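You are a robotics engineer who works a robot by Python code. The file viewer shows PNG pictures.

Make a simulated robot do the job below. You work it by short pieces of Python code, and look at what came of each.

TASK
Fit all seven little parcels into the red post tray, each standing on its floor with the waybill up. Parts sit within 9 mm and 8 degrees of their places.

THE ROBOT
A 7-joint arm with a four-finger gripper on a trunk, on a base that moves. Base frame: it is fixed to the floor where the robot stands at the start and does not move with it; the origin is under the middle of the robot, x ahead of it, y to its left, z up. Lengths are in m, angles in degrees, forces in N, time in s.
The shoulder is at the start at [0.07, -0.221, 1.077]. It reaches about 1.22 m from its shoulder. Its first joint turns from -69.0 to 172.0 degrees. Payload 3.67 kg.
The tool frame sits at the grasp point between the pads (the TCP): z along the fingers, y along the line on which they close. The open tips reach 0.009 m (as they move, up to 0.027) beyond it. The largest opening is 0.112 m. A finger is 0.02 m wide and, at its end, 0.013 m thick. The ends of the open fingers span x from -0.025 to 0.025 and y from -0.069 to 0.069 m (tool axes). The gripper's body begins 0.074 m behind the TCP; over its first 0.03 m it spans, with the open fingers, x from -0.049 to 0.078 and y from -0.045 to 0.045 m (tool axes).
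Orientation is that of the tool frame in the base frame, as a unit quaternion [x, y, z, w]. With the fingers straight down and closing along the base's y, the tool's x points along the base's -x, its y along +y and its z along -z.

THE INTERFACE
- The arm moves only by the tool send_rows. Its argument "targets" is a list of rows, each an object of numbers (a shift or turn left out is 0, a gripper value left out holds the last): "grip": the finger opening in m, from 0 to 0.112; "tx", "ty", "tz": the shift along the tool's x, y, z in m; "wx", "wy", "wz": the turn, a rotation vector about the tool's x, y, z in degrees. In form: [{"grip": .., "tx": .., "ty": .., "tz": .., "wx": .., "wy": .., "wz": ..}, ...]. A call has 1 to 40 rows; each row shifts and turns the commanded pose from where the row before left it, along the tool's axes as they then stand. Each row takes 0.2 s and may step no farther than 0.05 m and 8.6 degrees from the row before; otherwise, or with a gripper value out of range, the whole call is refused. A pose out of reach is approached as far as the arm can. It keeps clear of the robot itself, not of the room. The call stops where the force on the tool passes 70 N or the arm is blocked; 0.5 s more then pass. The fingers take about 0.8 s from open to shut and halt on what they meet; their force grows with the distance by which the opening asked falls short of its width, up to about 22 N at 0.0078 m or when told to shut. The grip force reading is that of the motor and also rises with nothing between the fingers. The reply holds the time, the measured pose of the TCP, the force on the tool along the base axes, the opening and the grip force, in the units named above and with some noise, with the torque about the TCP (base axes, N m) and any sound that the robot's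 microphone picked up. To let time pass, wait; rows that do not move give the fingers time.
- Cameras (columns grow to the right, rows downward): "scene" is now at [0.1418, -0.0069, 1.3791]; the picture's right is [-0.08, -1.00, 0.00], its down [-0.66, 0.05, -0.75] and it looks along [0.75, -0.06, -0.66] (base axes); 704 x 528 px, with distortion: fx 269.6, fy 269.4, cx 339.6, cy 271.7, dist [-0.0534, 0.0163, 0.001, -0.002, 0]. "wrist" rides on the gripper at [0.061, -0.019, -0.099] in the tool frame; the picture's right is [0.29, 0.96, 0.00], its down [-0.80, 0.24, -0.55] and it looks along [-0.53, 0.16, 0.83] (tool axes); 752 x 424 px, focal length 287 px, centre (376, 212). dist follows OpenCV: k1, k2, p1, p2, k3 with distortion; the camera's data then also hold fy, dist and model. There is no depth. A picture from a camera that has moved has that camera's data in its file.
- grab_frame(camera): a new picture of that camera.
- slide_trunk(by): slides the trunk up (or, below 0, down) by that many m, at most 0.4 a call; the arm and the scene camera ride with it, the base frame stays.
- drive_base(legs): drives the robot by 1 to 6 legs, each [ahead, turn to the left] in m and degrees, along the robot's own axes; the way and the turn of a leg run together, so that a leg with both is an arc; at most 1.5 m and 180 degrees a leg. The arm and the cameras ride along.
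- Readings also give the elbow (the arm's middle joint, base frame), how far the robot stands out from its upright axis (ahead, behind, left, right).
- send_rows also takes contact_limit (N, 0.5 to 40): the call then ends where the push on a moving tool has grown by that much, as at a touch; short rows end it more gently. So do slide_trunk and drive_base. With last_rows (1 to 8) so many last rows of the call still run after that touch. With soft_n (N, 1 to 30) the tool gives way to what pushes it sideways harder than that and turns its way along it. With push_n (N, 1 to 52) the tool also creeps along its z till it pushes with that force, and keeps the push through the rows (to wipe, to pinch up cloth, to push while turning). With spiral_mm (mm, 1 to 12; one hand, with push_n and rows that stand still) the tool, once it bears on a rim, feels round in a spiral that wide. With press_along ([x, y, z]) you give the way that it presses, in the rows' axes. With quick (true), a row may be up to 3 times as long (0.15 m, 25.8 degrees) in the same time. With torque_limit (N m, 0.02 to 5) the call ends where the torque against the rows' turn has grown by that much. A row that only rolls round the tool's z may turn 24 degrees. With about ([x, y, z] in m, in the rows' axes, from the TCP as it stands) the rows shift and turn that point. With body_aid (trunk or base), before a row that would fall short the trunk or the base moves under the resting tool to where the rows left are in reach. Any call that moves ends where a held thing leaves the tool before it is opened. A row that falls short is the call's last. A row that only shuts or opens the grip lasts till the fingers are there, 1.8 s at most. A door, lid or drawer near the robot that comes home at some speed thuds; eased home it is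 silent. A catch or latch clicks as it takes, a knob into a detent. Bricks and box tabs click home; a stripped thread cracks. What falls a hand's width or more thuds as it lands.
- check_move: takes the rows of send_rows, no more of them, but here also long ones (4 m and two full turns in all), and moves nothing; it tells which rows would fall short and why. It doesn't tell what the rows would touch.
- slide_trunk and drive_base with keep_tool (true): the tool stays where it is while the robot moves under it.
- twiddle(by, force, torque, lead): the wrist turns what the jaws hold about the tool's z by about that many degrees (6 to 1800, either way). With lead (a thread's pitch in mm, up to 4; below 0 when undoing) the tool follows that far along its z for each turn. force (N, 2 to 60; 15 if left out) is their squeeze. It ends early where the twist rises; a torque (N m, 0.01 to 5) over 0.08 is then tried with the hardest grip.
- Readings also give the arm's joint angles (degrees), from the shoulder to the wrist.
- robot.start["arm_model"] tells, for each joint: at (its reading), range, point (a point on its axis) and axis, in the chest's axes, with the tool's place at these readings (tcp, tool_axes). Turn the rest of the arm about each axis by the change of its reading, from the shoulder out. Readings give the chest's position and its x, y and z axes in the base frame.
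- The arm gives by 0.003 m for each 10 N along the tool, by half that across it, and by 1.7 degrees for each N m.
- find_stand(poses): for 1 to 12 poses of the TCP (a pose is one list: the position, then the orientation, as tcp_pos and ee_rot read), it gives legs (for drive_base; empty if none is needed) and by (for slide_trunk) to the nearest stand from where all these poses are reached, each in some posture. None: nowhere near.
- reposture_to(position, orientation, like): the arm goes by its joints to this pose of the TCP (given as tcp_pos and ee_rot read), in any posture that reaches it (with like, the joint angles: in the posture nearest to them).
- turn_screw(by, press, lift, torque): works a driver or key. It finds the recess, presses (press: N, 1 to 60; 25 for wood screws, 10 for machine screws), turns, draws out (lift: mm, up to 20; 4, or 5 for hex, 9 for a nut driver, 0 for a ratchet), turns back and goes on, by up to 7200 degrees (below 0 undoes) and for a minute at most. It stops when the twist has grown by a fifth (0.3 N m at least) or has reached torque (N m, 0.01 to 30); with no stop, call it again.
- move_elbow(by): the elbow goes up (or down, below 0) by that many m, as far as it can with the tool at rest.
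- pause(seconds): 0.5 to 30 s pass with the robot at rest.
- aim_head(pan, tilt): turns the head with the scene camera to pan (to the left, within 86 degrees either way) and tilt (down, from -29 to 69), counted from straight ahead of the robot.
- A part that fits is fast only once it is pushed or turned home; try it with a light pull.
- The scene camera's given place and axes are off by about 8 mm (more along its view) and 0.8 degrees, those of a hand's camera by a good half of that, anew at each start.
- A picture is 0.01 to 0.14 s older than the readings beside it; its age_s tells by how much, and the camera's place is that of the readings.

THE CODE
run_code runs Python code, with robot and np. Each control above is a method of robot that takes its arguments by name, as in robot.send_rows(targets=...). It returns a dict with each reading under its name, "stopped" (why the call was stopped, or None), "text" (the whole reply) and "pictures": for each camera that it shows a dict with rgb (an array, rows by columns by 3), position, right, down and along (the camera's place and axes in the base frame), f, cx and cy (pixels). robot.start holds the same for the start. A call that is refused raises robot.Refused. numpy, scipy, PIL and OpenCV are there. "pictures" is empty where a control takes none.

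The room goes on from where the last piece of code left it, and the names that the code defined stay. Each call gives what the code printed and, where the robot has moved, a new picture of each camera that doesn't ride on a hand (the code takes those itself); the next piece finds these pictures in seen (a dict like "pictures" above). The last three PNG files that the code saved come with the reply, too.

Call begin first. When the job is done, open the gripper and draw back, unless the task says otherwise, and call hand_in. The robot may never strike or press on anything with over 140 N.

Request:
begin()

```text
The code runs in /workdir/runs/start0.
t: 0.0
tcp_pos: [0.4467, 0.3113, 1.1106]
ee_rot: [0.0, 1.0, 0.0, 0.0]
contact_force: [0.5, -0.7, -0.9]
ft_torque: [0.04, -0.01, 0.03]
gripper_width: 0.1122
grasp_force: 0.0
joint angles: [119.6, -2.3, 94.1, 99.9, 119.5, 87.6, -77.4]
elbow: [0.5171, -0.1629, 1.3362]
trunk travel left (down, up): [-0.525, 0.315]
robot x, y, heading: [0.0006, 0.0021, -0.1]
stands out: [0.609, 0.28, 0.389, 0.3]
chest position: [0.0014, -0.0008, 1.076]
chest axes: [[1.0, 0.0, -0.0002], [0.0, 1.0, 0.0001], [0.0002, -0.0001, 1.0]]
head pan, tilt: [-4.3, 41.4]
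at 0 s; pictures: scene
```

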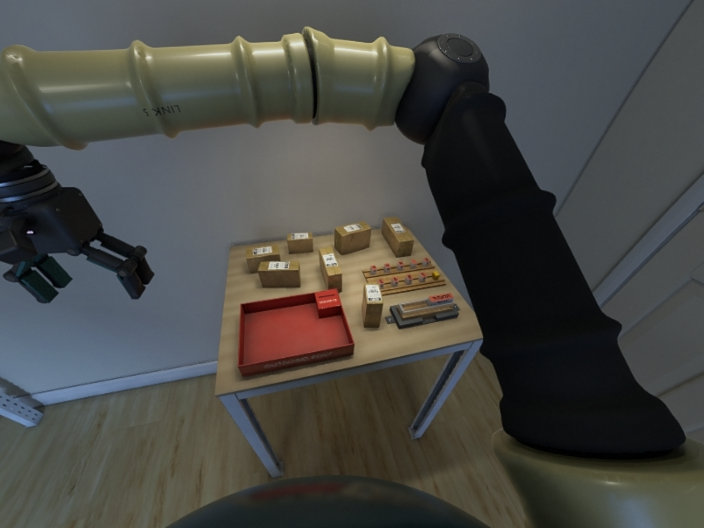

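```python
from PIL import Image
import cv2
print({k:v for k,v in robot.start.items() if k not in('pictures','text')})
p=robot.start['pictures']
for k in p: print(k,{a:b for a,b in p[k].items() if a!='rgb'})
im=Image.fromarray(p['scene']['rgb']).crop((200,190,500,410)).resize((1500,1100),Image.LANCZOS); im.save('a.png')
r=robot.grab_frame(camera='wrist'); Image.fromarray(r['pictures']['wrist']['rgb']).save('w.png')
print({a:b for a,b in r['pictures']['wrist'].items() if a!='rgb'})
```

```text
{'stopped': None, 't': 0.0, 'tcp_pos': [0.4467, 0.3113, 1.1106], 'ee_rot': [0.0, 1.0, 0.0, 0.0], 'contact_force': [0.5, -0.7, -0.9], 'ft_torque': [0.04, -0.01, 0.03], 'gripper_width': 0.1122, 'grasp_force': 0.0, 'joint angles': [119.6, -2.3, 94.1, 99.9, 119.5, 87.6, -77.4], 'elbow': [0.5171, -0.1629, 1.3362], 'trunk travel left (down, up)': [-0.525, 0.315], 'robot x, y, heading': [0.0006, 0.0021, -0.1], 'stands out': [0.609, 0.28, 0.389, 0.3], 'chest position': [0.0014, -0.0008, 1.076], 'chest axes': [[1.0, 0.0, -0.0002], [0.0, 1.0, 0.0001], [0.0002, -0.0001, 1.0]], 'head pan, tilt': [-4.3, 41.4], 'arm_model': {'at': [119.56, -2.26, 94.11, 99.86, 119.54, 87.58, -77.38], 'range': [[-66.0, 170.0], [-23.0, 147.0], [-147.0, 147.0], [2.0, 144.0], [-164.0, 164.0], [-115.0, 115.0], [-172.0, 172.0]], 'point': [[0.0698, -0.1361, 0.0001], [0.0698, -0.2214, 0.0001], [0.2054, -0.2153, 0.077], [0.5192, -0.1645, 0.2581], [0.5167, -0.007, 0.2696], [0.4457, 0.3113, 0.2559], [0.4458, 0.3113, 0.2009]], 'axis': [[0.0, -1.0, 0.0001], [0.4935, -0.0001, -0.8698], [0.8691, 0.0395, 0.4931], [-0.4897, -0.0716, 0.8689], [-0.2174, 0.9752, -0.0422], [-0.976, -0.2176, -0.0007], [0.0007, 0.0002, -1.0]], 'slides': [False, False, False, False, False, False, False], 'tcp': [0.4459, 0.3113, 0.0344], 'tool_axes': [[-1.0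, 0.0009, -0.0007], [0.0009, 1.0, 0.0002], [0.0007, 0.0002, -1.0]]}}
scene {'position': array([ 0.1418, -0.0069,  1.3791]), 'right': array([-0.0751, -0.9972,  0.    ]), 'down': array([-0.6599,  0.0498, -0.7497]), 'along': array([ 0.7476, -0.0563, -0.6617]), 'f': 269.6, 'cx': 339.6, 'cy': 271.7, 'fy': 269.4, 'dist': array([-0.0534,  0.0163,  0.001 , -0.002 ,  0.    ]), 'model': 'radial', 'age_s': 0.025}
wrist {'position': array([0.3849, 0.2928, 1.2102]), 'right': array([-0.2869,  0.958 ,  0.0015]), 'down': array([0.797 , 0.2378, 0.5551]), 'along': array([ 0.5314,  0.1605, -0.8318]), 'f': 286.9, 'cx': 376.0, 'cy': 212.0, 'age_s': 0.027}
{'position': array([0.3849, 0.2928, 1.2102]), 'right': array([-0.2869,  0.958 ,  0.0015]), 'down': array([0.797 , 0.2378, 0.5551]), 'along': array([ 0.5314,  0.1605, -0.8318]), 'f': 286.9, 'cx': 376.0, 'cy': 212.0, 'age_s': 0.027}
at 0 s; pictures: a.png, w.png
```

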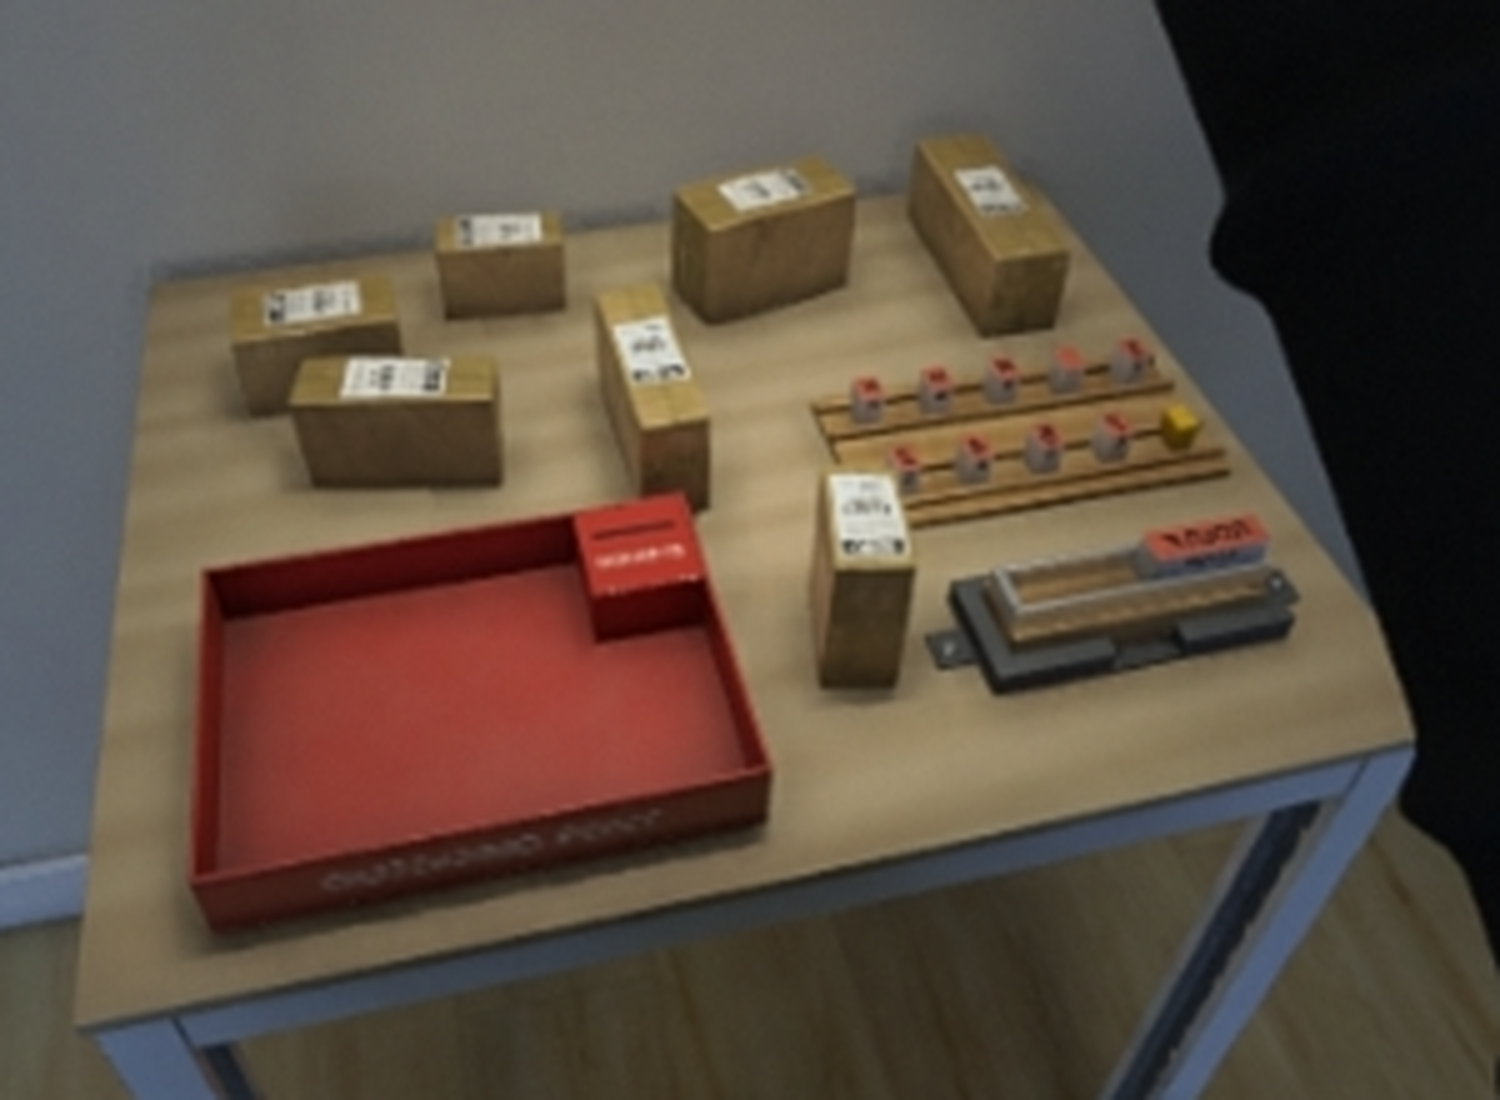

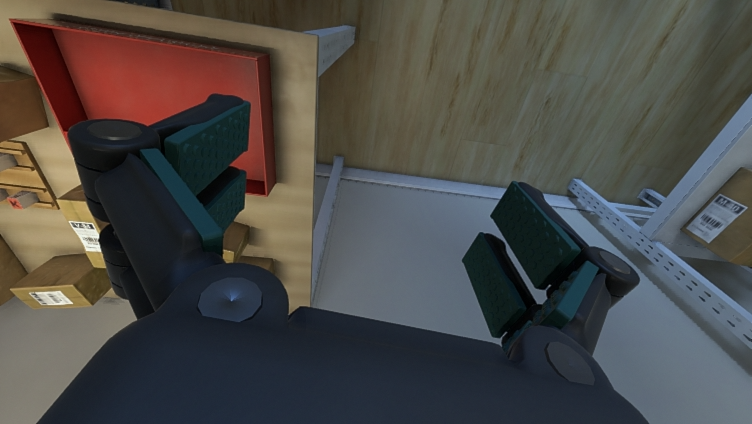

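```python
from scipy.spatial.transform import Rotation as Rot
def ray(P,u,v):
    if 'dist' in P:
        K=np.array([[P['f'],0,P['cx']],[0,P.get('fy',P['f']),P['cy']],[0,0,1]])
        x,y=cv2.undistortPoints(np.array([[[u,v]]],float),K,np.array(P['dist']))[0,0]
    else:
        x,y=(u-P['cx'])/P['f'],(v-P['cy'])/P['f']
    d=np.array(P['along'])+x*np.array(P['right'])+y*np.array(P['down'])
    return np.array(P['position']),d/np.linalg.norm(d)
def onz(P,u,v,z):
    o,d=ray(P,u,v); return o+d*(z-o[2])/d[2]
def proj(P,X):
    X=np.atleast_2d(X)-P['position']
    c=np.stack([X@P['right'],X@P['down'],X@P['along']],1)
    if 'dist' in P:
        K=np.array([[P['f'],0,P['cx']],[0,P.get('fy',P['f']),P['cy']],[0,0,1]])
        return cv2.projectPoints(c,np.zeros(3),np.zeros(3),K,np.array(P['dist']))[0][:,0]
    return np.stack([P['cx']+P['f']*c[:,0]/c[:,2],P['cy']+P['f']*c[:,1]/c[:,2]],1)
def tri(obs):
    A=np.zeros((3,3));b=np.zeros(3)
    rs=[ray(*o) for o in obs]
    for o,d in rs:
        M=np.eye(3)-np.outer(d,d);A+=M;b+=M@o
    X=np.linalg.solve(A,b)
    return X,[np.linalg.norm(np.cross(X-o,d)) for o,d in rs]
S0=robot.start['pictures']['scene'];W0=r['pictures']['wrist']
print(tri([(S0,215.4,396),(W0,318,36)]))
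print(tri([(S0,200+192/5,190+882/5),(W0,270,55)]))
print(tri([(S0,200+205/5,190+570/5),(W0,267,195)]))
print(tri([(S0,200+772/5,190+768/5),(W0,14,21)]))
```

```text
(array([0.41422034, 0.23480517, 0.80748347]), [np.float64(0.006180115044394593), np.float64(0.0061801150443946155)])
(array([0.45071571, 0.18835168, 0.84702454]), [np.float64(0.001715923800773357), np.float64(0.0017159238007732045)])
(array([0.61673129, 0.20775609, 0.86859431]), [np.float64(0.0020208258184524408), np.float64(0.0020208258184523263)])
(array([ 0.49212363, -0.06782289,  0.84905723]), [np.float64(0.0017718742941974558), np.float64(0.001771874294197508)])
at 0 s; pictures: none, as the robot has not moved
```

```python
def s(u,v,z): return np.round(onz(S0,200+u/5,190+v/5,z),3)
for n,(u,v) in dict(tFL=(152,270),tFR=(1030,185),tNR=(1415,742),tNL=(77,1030),A=(250,412),B1=(312,487),B2=(502,484),C1=(447,318),C2=(565,308),D1=(708,322),D2=(848,283),E1=(985,333),E2=(1055,326),F=(708,505),G1=(820,685),G2=(895,686)).items(): print(n,s(u,v,0.81))
def state():
    r=robot.pause(seconds=0.5); return r
def TR(r): return np.array(r['tcp_pos']),Rot.from_quat(r['ee_rot'])
def Rdown(yaw):  # yaw 0: tool x along -X, y along +Y
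    return Rot.from_euler('z',yaw,degrees=True)*Rot.from_quat([0,1,0,0])
def mkrows(p0,R0,p1,R1,step=0.04,ang=7.5,grip=None):
    d=np.array(p1)-p0; rv=(R0.inv()*R1).as_rotvec()
    n=max(1,int(np.ceil(np.linalg.norm(d)/step)),int(np.ceil(np.degrees(np.linalg.norm(rv))/ang)))
    rows=[];R=R0
    for i in range(n):
        t=R.inv().apply(d/n); w=np.degrees(rv/n)
        row=dict(tx=t[0],ty=t[1],tz=t[2],wx=w[0],wy=w[1],wz=w[2])
        if grip is not None: row['grip']=grip
        rows.append({k:float(v) for k,v in row.items()}); R=R*Rot.from_rotvec(rv/n)
    return rows
p,R=TR(r)
rows=mkrows(p,R,[0.5,0.05,1.1],Rdown(0))
print(robot.check_move(targets=rows)['text'])
```

```text
tFL [0.967 0.329 0.81 ]
tFR [ 1.032 -0.338  0.81 ]
tNR [ 0.503 -0.398  0.81 ]
tNL [0.407 0.237 0.81 ]
A [0.803 0.23  0.81 ]
B1 [0.731 0.181 0.81 ]
B2 [0.725 0.067 0.81 ]
C1 [0.892 0.111 0.81 ]
C2 [0.897 0.029 0.81 ]
D1 [ 0.874 -0.069  0.81 ]
D2 [ 0.912 -0.172  0.81 ]
E1 [ 0.848 -0.257  0.81 ]
E2 [ 0.852 -0.307  0.81 ]
F [ 0.698 -0.055  0.81 ]
G1 [ 0.564 -0.102  0.81 ]
G2 [ 0.56  -0.141  0.81 ]
Traceback (most recent call last):
  File "code3", line 19, in <module>
    p,R=TR(r)
        ~~^^^
  File "code3", line 6, in TR
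    def TR(r): return np.array(r['tcp_pos']),Rot.from_quat(r['ee_rot'])
                               ~^^^^^^^^^^^
KeyError: 'tcp_pos'
at 0 s; pictures: none, as the robot has not moved
```

```python
r=state(); p,R=TR(r)
W=robot.grab_frame(camera='wrist')['pictures']['wrist']
Rc=np.stack([W['right'],W['down'],W['along']],1)
CAM_R=R.inv()*Rot.from_matrix(Rc); CAM_p=R.inv().apply(W['position']-p)
print(CAM_p,CAM_R.as_matrix().T)
last=r
def send(rows,**kw):
    global last
    for i in range(0,len(rows),40):
        last=robot.send_rows(targets=rows[i:i+40],**kw)
        if last['stopped']: print('STOPPED',last['stopped']);break
    return last
def goto(p1,R1,check=True,**kw):
    p0,R0=TR(last)
    sk={k:kw.pop(k) for k in list(kw) if k in('step','ang','grip')}
    rows=mkrows(p0,R0,np.array(p1,float),R1,**sk)
    r=send(rows,**kw)
    p,R=TR(r); e=np.linalg.norm(p-p1); a=np.degrees((R.inv()*R1).magnitude())
    if e>0.003 or a>1: print('goto err',np.round(p-p1,4),round(a,2), r['text'][:300])
    return r
def campose(cpos,yaw,tilt):
    # camera at cpos; tilt 0 = looks straight down; yaw 0 = picture right is +Y, down is +X
    Rc=Rot.from_euler('z',yaw,degrees=True)*Rot.from_matrix(np.array([[0,1,0],[1,0,0],[0,0,-1]]).T)*Rot.from_euler('x',-tilt,degrees=True)
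    Rt=Rc*CAM_R.inv()
    return np.array(cpos)-Rt.apply(CAM_p),Rt
shots={}
def snap(name,save=True):
    P=robot.grab_frame(camera='wrist')['pictures']['wrist']
    P['tcp']=TR(last); shots[name]=P
    if save: Image.fromarray(P['rgb']).resize((1504,848),Image.LANCZOS).save(name+'.png')
    return P
pt,Rt=campose([0.62,0.06,1.15],0,10)
print(pt,Rt.as_matrix().T, (Rt*CAM_R).as_matrix().T)
print(robot.check_move(targets=mkrows(p,R,pt,Rt))['text'])
```

```text
[ 0.0618 -0.0185 -0.0997] [[ 0.28686784  0.95796906 -0.00145588]
 [-0.79711064  0.23785462 -0.55501333]
 [-0.53133931  0.16037597  0.83184018]]
[0.63897101 0.05984884 1.03277518] [[-0.87726685  0.28686784  0.38485027]
 [ 0.26209007  0.95796906 -0.11663648]
 [-0.4021339  -0.00145588 -0.91557971]] [[ 0.          1.          0.        ]
 [ 0.98480775  0.          0.17364818]
 [ 0.17364818  0.         -0.98480775]]
every row is in reach
at 1 s; pictures: scene
```

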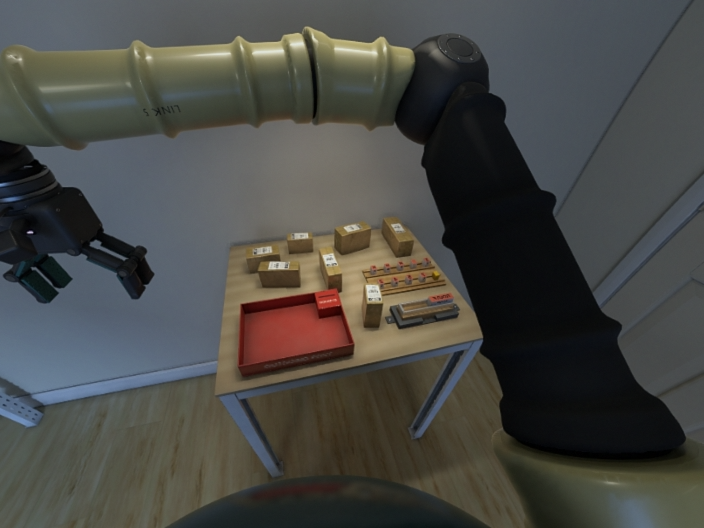

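```python
pt,Rt=campose([0.58,0.06,1.17],0,16)
goto(pt,Rt); print(last['text'])
snap('v1')
```

```text
t: 2.7
tcp_pos: [0.6096, 0.059, 1.057]
ee_rot: [0.145, 0.977, -0.023, -0.154]
contact_force: [-0.6, -0.2, 0.2]
ft_torque: [-0.01, 0.0, -0.02]
gripper_width: 0.1122
grasp_force: 0.0
joint angles: [109.7, 23.9, 87.1, 100.5, 126.0, 95.8, -85.5]
elbow: [0.5333, -0.401, 1.2394]
joints allow a turn about the tool's z of: [290.0, -90.0]
trunk travel left (down, up): [-0.525, 0.315]
robot x, y, heading: [0.0006, 0.0021, -0.1]
stands out: [0.739, 0.28, 0.3, 0.471]
chest position: [0.0011, -0.0006, 1.0761]
chest axes: [[1.0, 0.0001, 0.0001], [-0.0001, 1.0, -0.0001], [-0.0001, 0.0001, 1.0]]
head pan, tilt: [-4.3, 41.4]
at 3 s; pictures: scene, v1.png
```

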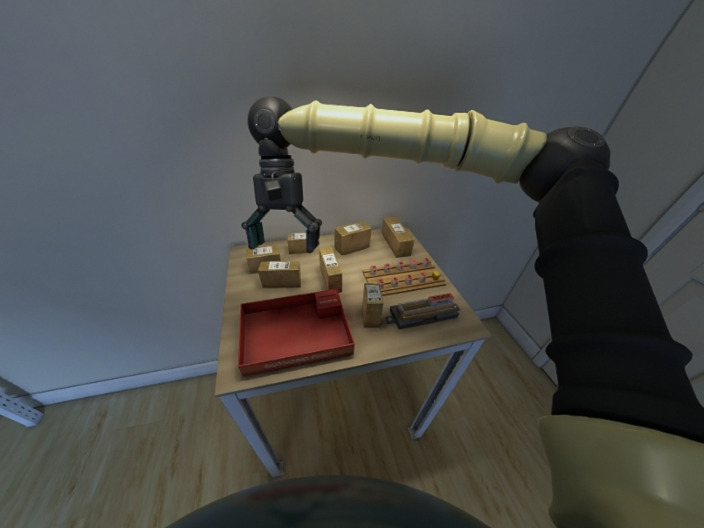

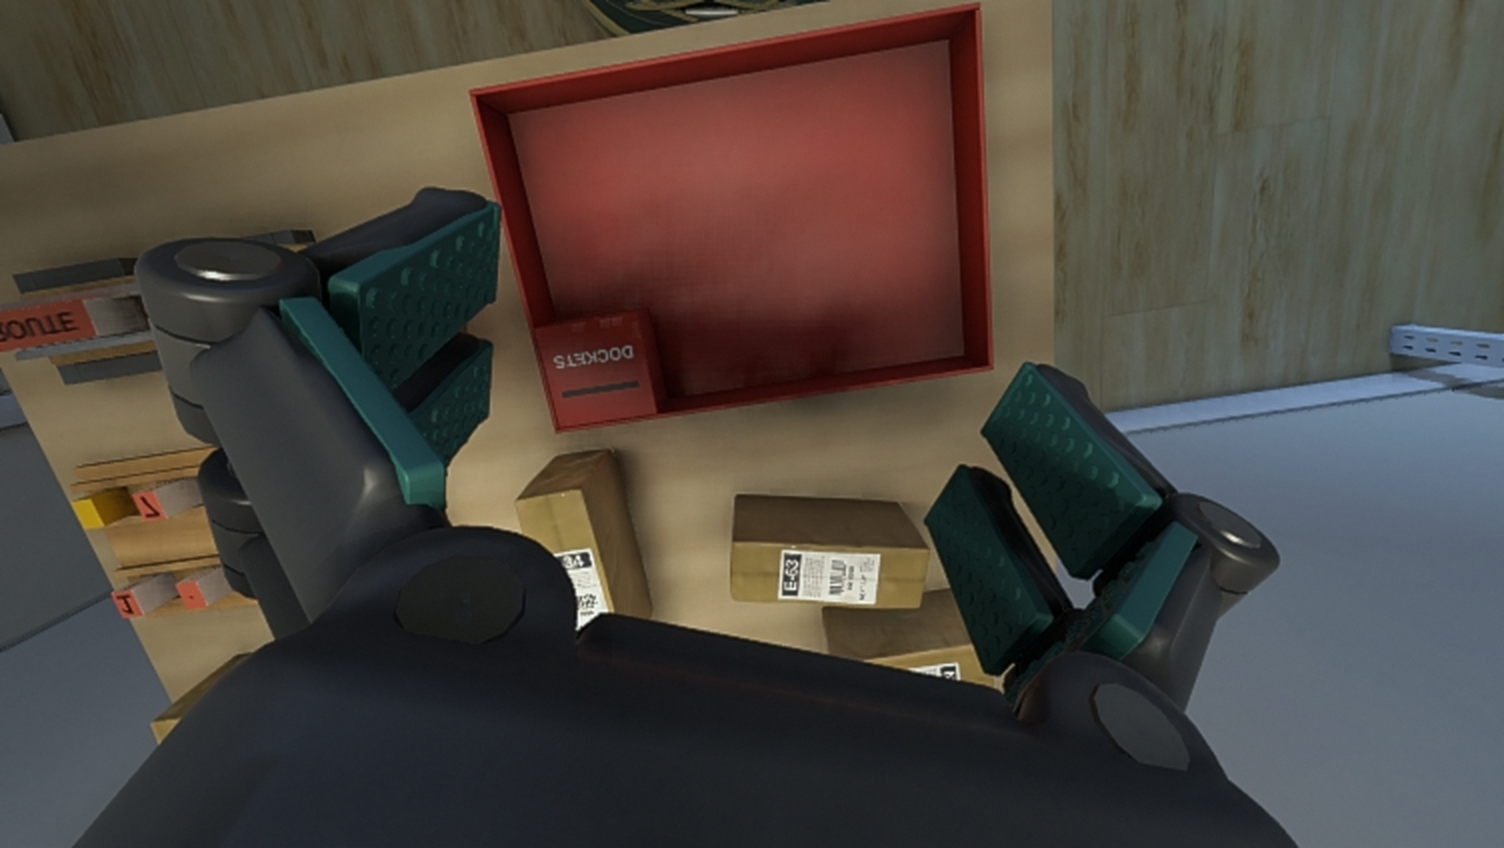

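```python
Image.fromarray(S0['rgb']).resize((1408,1056),Image.LANCZOS).save('a.png')
for uv in [(48,405),(130,391),(215,373),(498,317)]: print(onz(S0,*uv,0.0))
V=shots['v1']
for uv in [(1110,415),(1420,380)]: print(onz(V,uv[0]/2,uv[1]/2,0.0))
pt,Rt=campose([0.56,0.06,1.10],8,16)
goto(pt,Rt); snap('v2')
pt,Rt=campose([0.78,0.12,1.14],8,16)
goto(pt,Rt); snap('v3')
```

```text
[0.79228   1.4264339 0.       ]
[0.83900598 1.04265177 0.        ]
[0.91492733 0.61849321 0.        ]
[ 1.17074327 -1.13564733  0.        ]
[0.89629459 0.8144192  0.        ]
[0.82220141 1.44451944 0.        ]
at 6 s; pictures: scene, a.png, v2.png, v3.png
```

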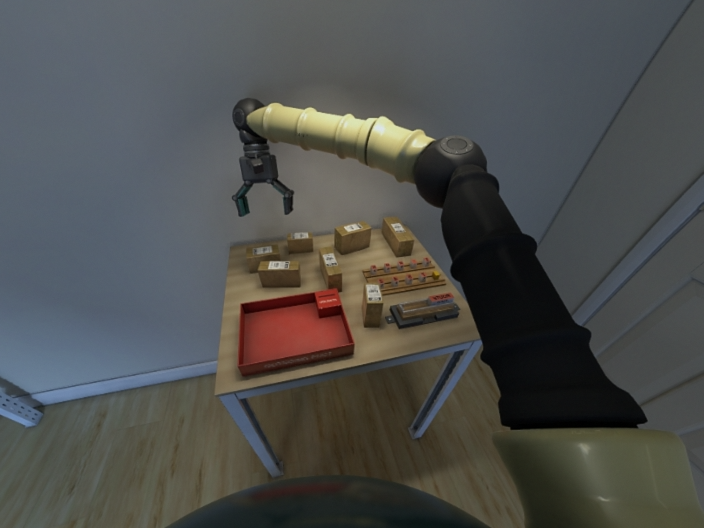

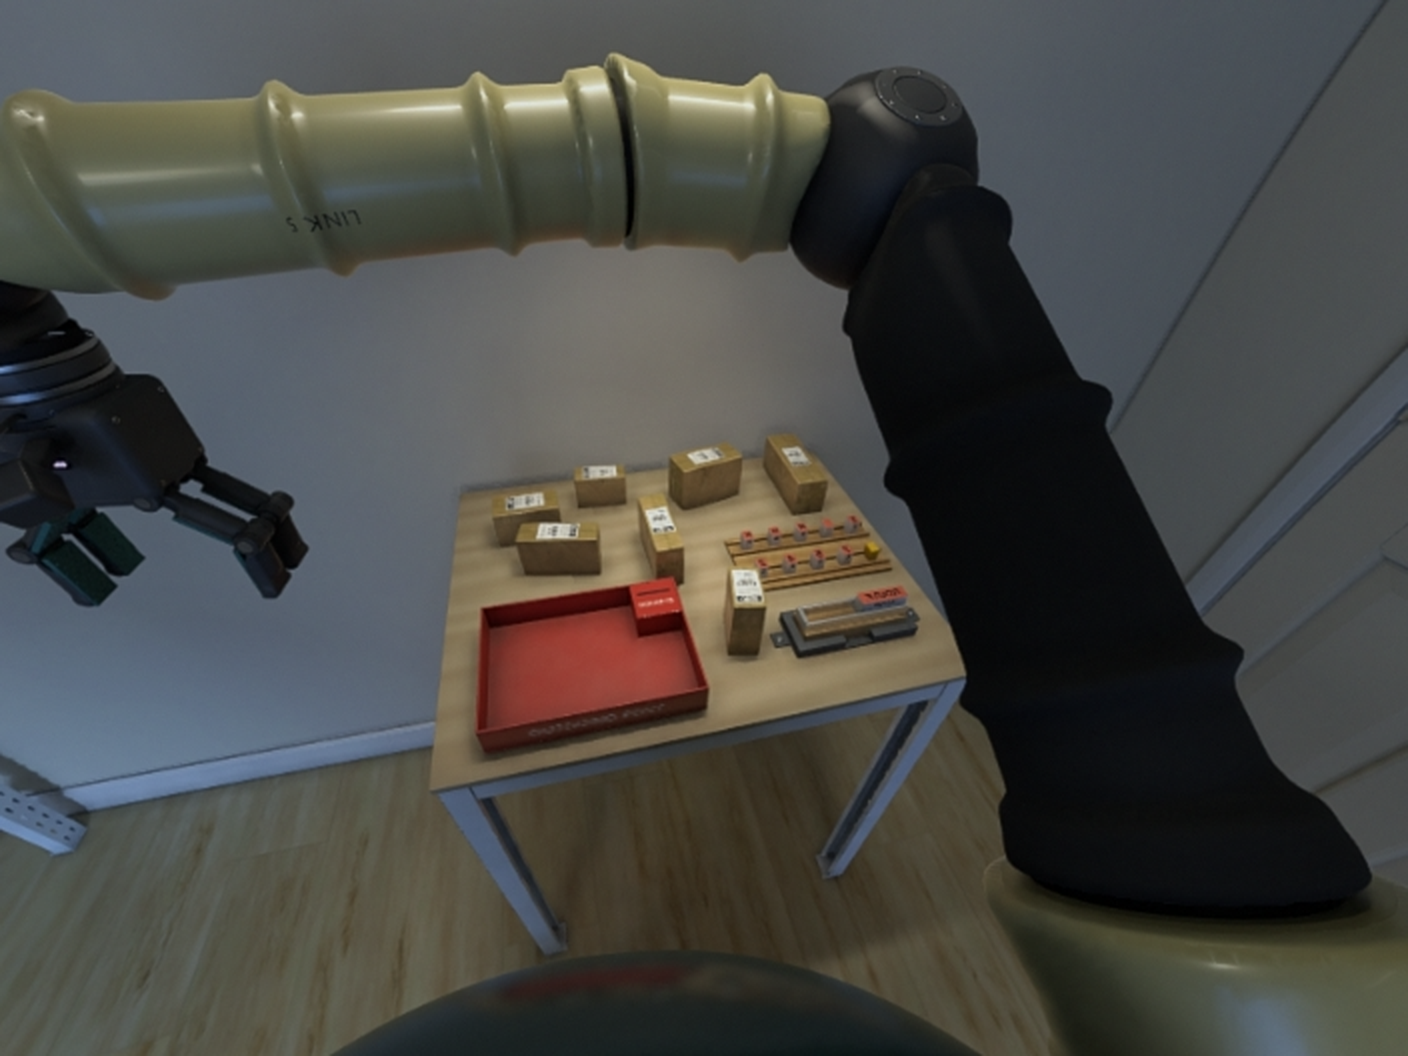

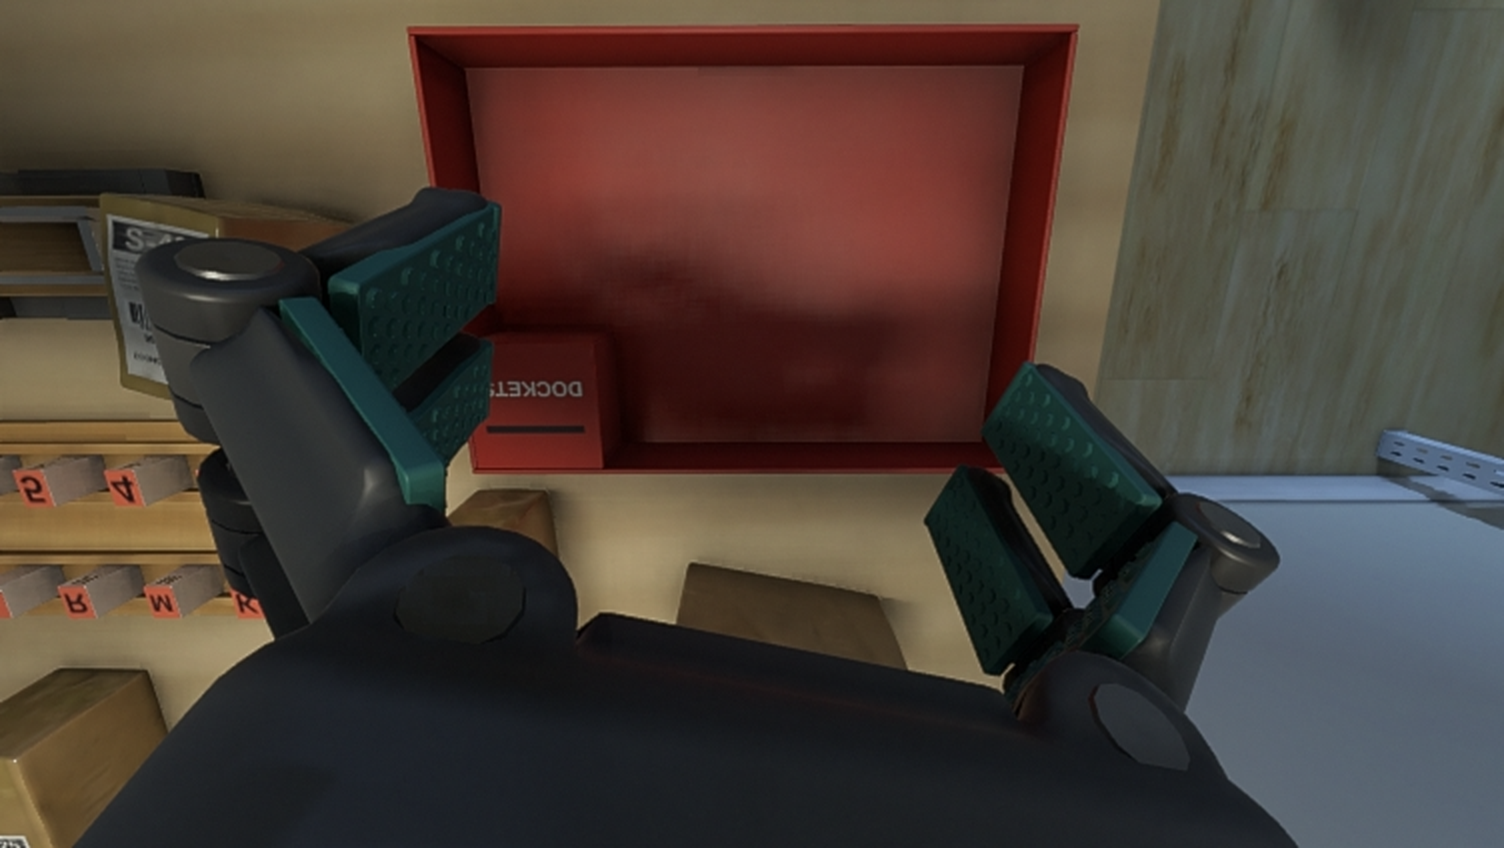

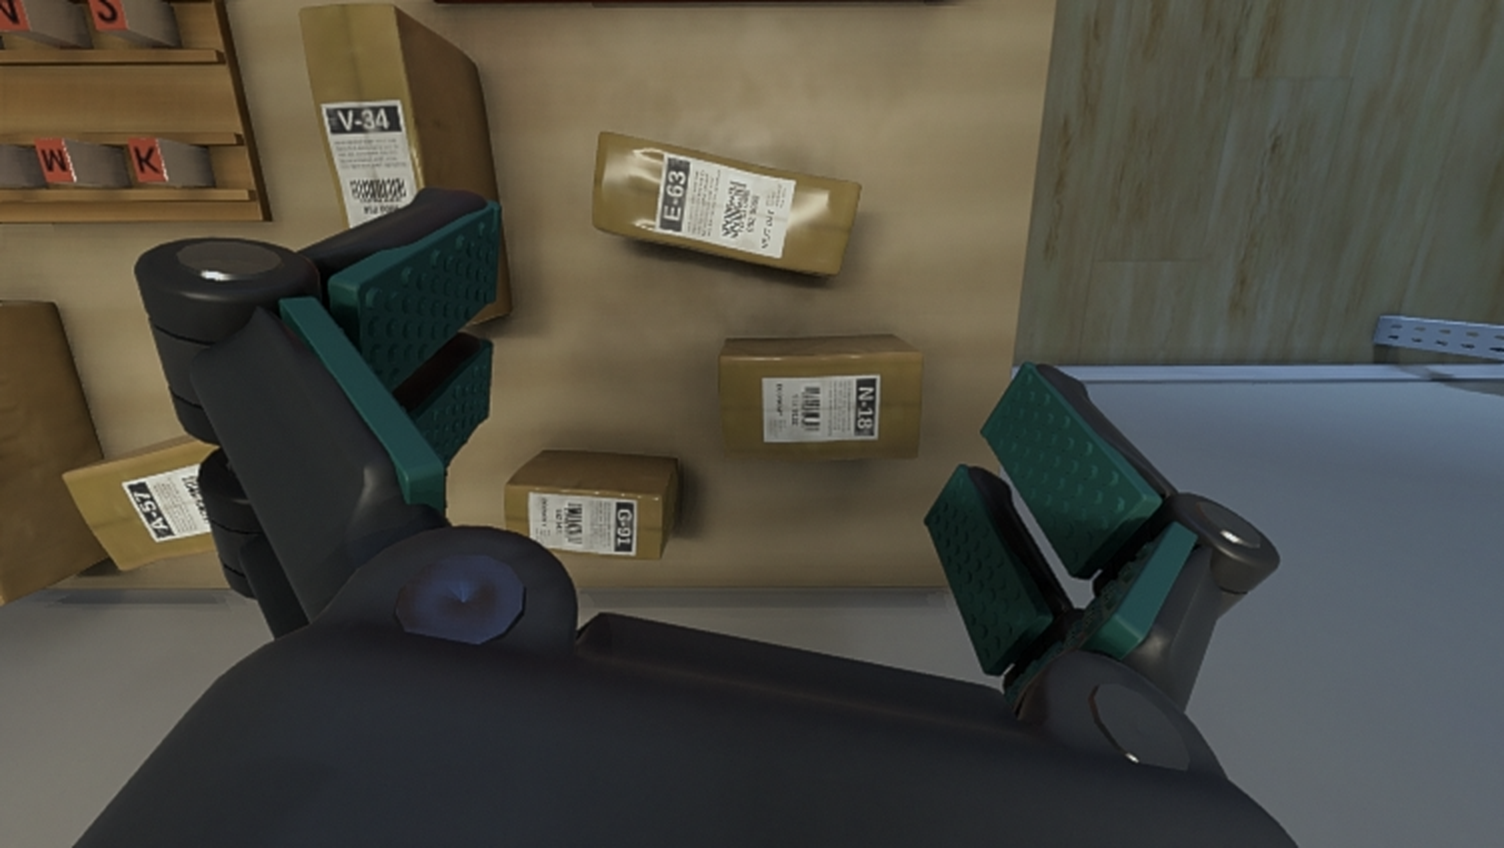

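```python
def wallgap(pt,Rt):
    w=np.array(pt)-Rt.apply([0,0,0.222]); return round((1.005-0.145*w[1]-w[0])*0.99,3)
for n,c,yaw,t in [('v4',[0.83,0.02,1.13],8,26),('v5',[0.85,-0.13,1.13],8,26),('v6',[0.86,-0.28,1.14],8,26)]:
    pt,Rt=campose(c,yaw,t); print(pt,wallgap(pt,Rt))
    goto(pt,Rt); snap(n); print(last['elbow'],last['joint angles'])
```

```text
[0.88007675 0.02688519 1.02254539] 0.09
[0.5641, -0.3041, 1.2142] [106.5, 13.1, 79.5, 62.7, 112.7, 97.8, -122.8]
[ 0.90007675 -0.12311481  1.02254539] 0.092
[0.5377, -0.3989, 1.2129] [107.3, 24.0, 77.8, 65.3, 110.1, 98.8, -130.8]
[ 0.91007675 -0.27311481  1.03254539] 0.103
goto err [-0.0008  0.0027  0.0027] 0.32 t: 9.7
tcp_pos: [0.9093, -0.2704, 1.0352]
ee_rot: [0.073, 0.995, -0.015, -0.064]
contact_force: [-0.4, -0.7, -0.1]
ft_torque: [-0.02, 0.0, 0.01]
gripper_width: 0.1122
grasp_force: 0.0
joint angles: [108.6, 32.9, 76.4, 64.0, 108.1, 100.9, -141.5]
elbow: [0.5077, -0.474, 1.2094]
joints allow a turn ab
[0.5077, -0.474, 1.2094] [108.6, 32.9, 76.4, 64.0, 108.1, 100.9, -141.5]
at 10 s; pictures: scene, v4.png, v5.png, v6.png
```

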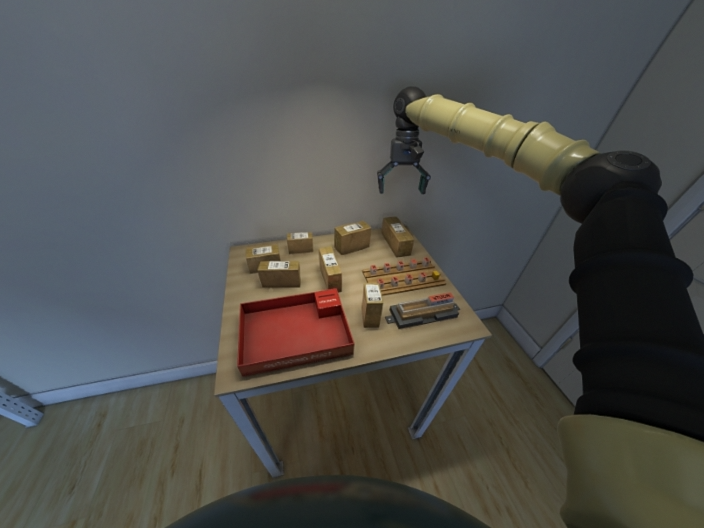

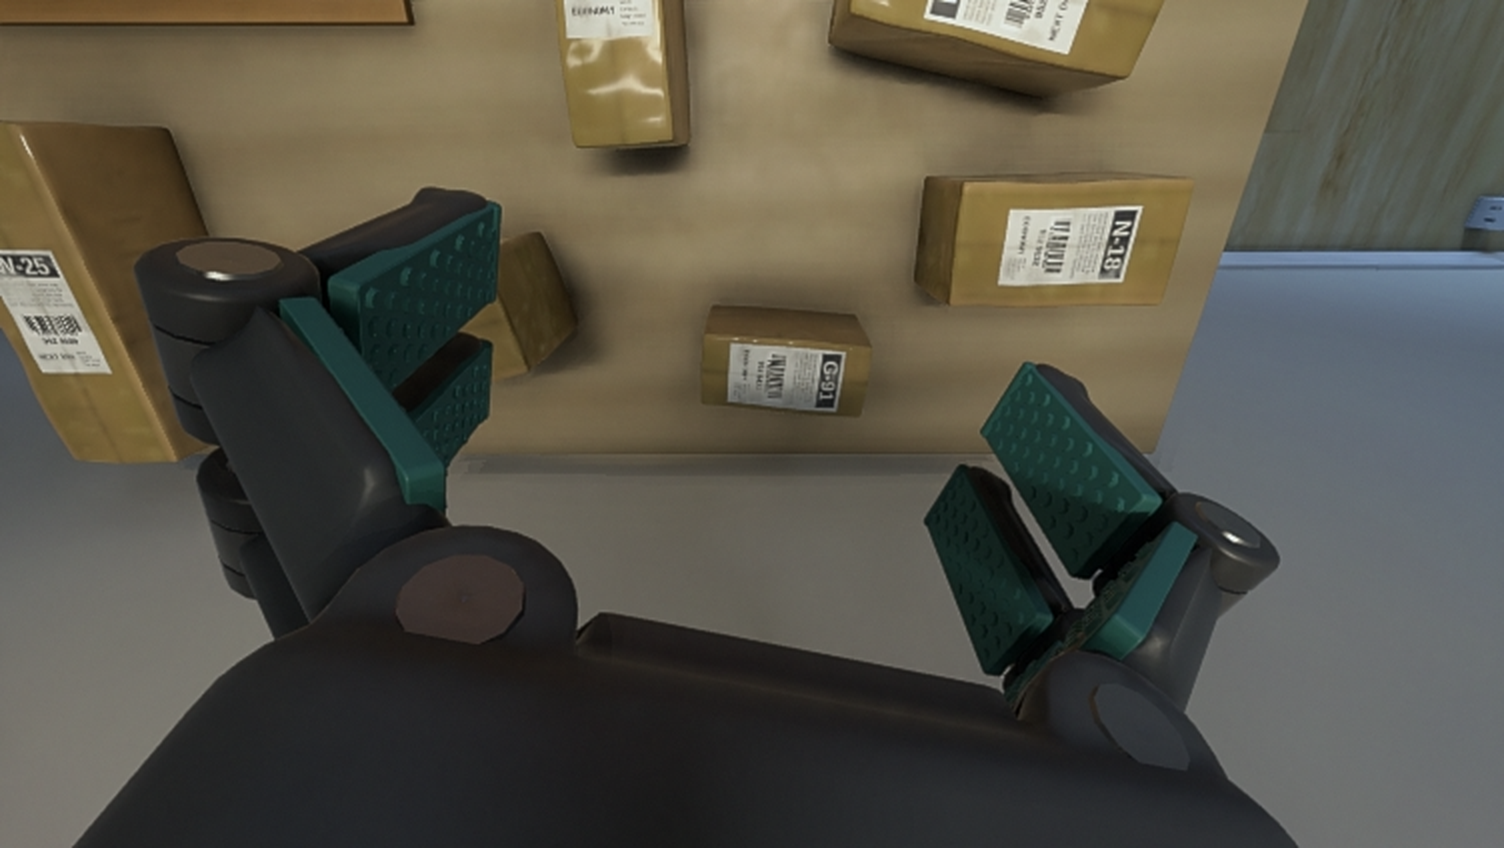

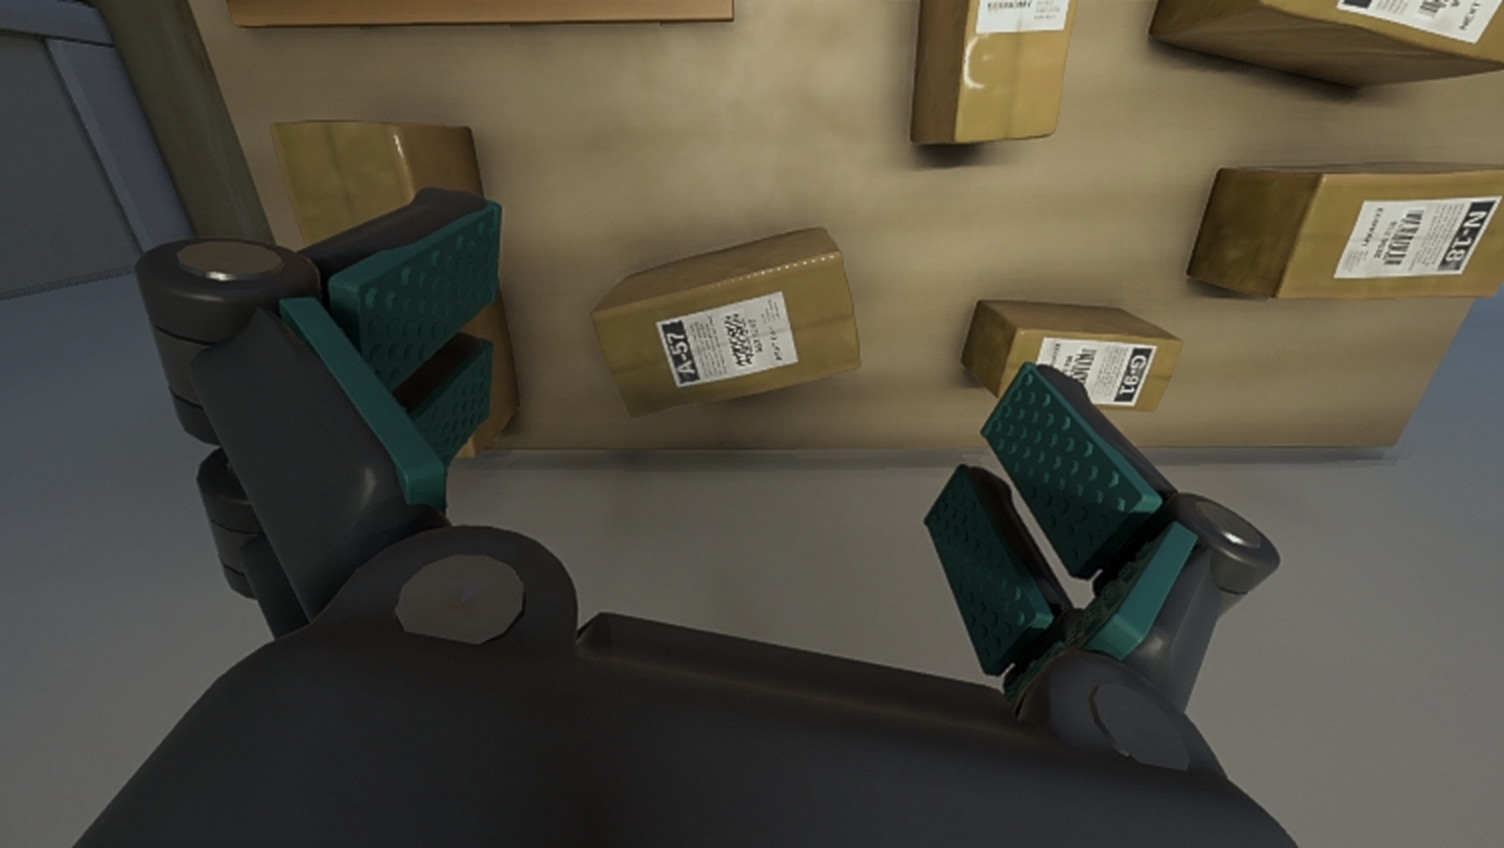

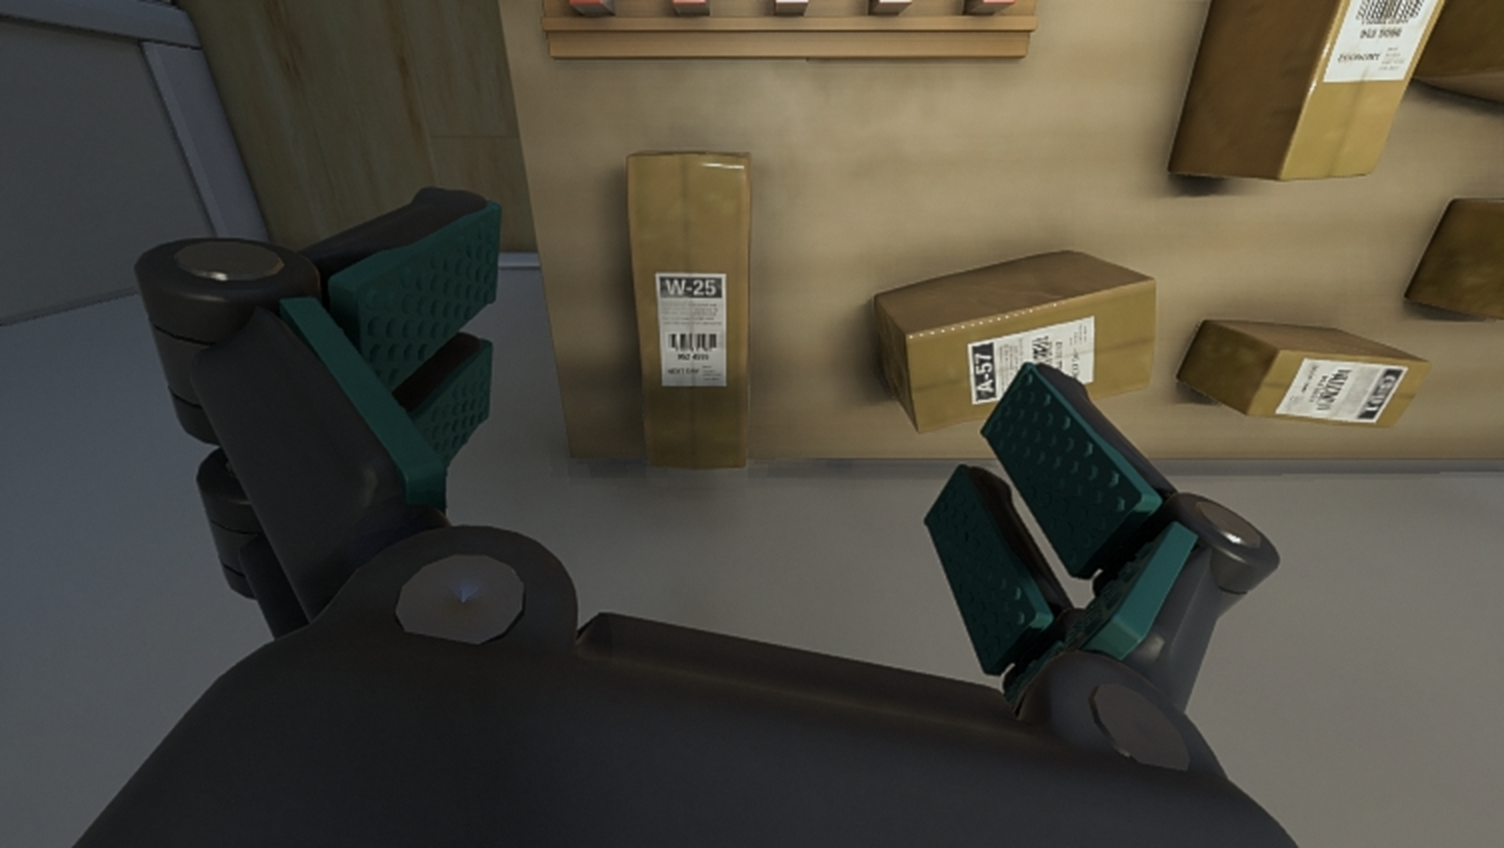

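```python
for n,c,yaw,t in [('v7',[0.73,-0.07,1.14],8,20),('v8',[0.57,-0.15,1.14],8,20),('v9',[0.62,0.0,1.20],-82,20)]:
    pt,Rt=campose(c,yaw,t); print(pt,wallgap(pt,Rt))
    print(robot.check_move(targets=mkrows(*TR(last),pt,Rt))['text'])
    goto(pt,Rt); snap(n); print(last['elbow'],last['joint angles'])
```

```text
[ 0.76867979 -0.06471655  1.02785037] 0.191
every row is in reach
[0.5199, -0.4348, 1.2332] [110.3, 27.9, 78.4, 85.1, 118.1, 99.1, -115.2]
[ 0.60867979 -0.14471655  1.02785037] 0.36
every row is in reach
[0.43, -0.5615, 1.2384] [115.3, 44.4, 78.2, 111.9, 120.5, 96.6, -105.2]
[ 0.62528345 -0.03867979  1.08785037] 0.381
every row is in reach
[0.415, -0.5159, 1.3319] [127.9, 38.5, 70.3, 112.0, 126.3, 73.2, -15.4]
at 17 s; pictures: scene, v7.png, v8.png, v9.png
```

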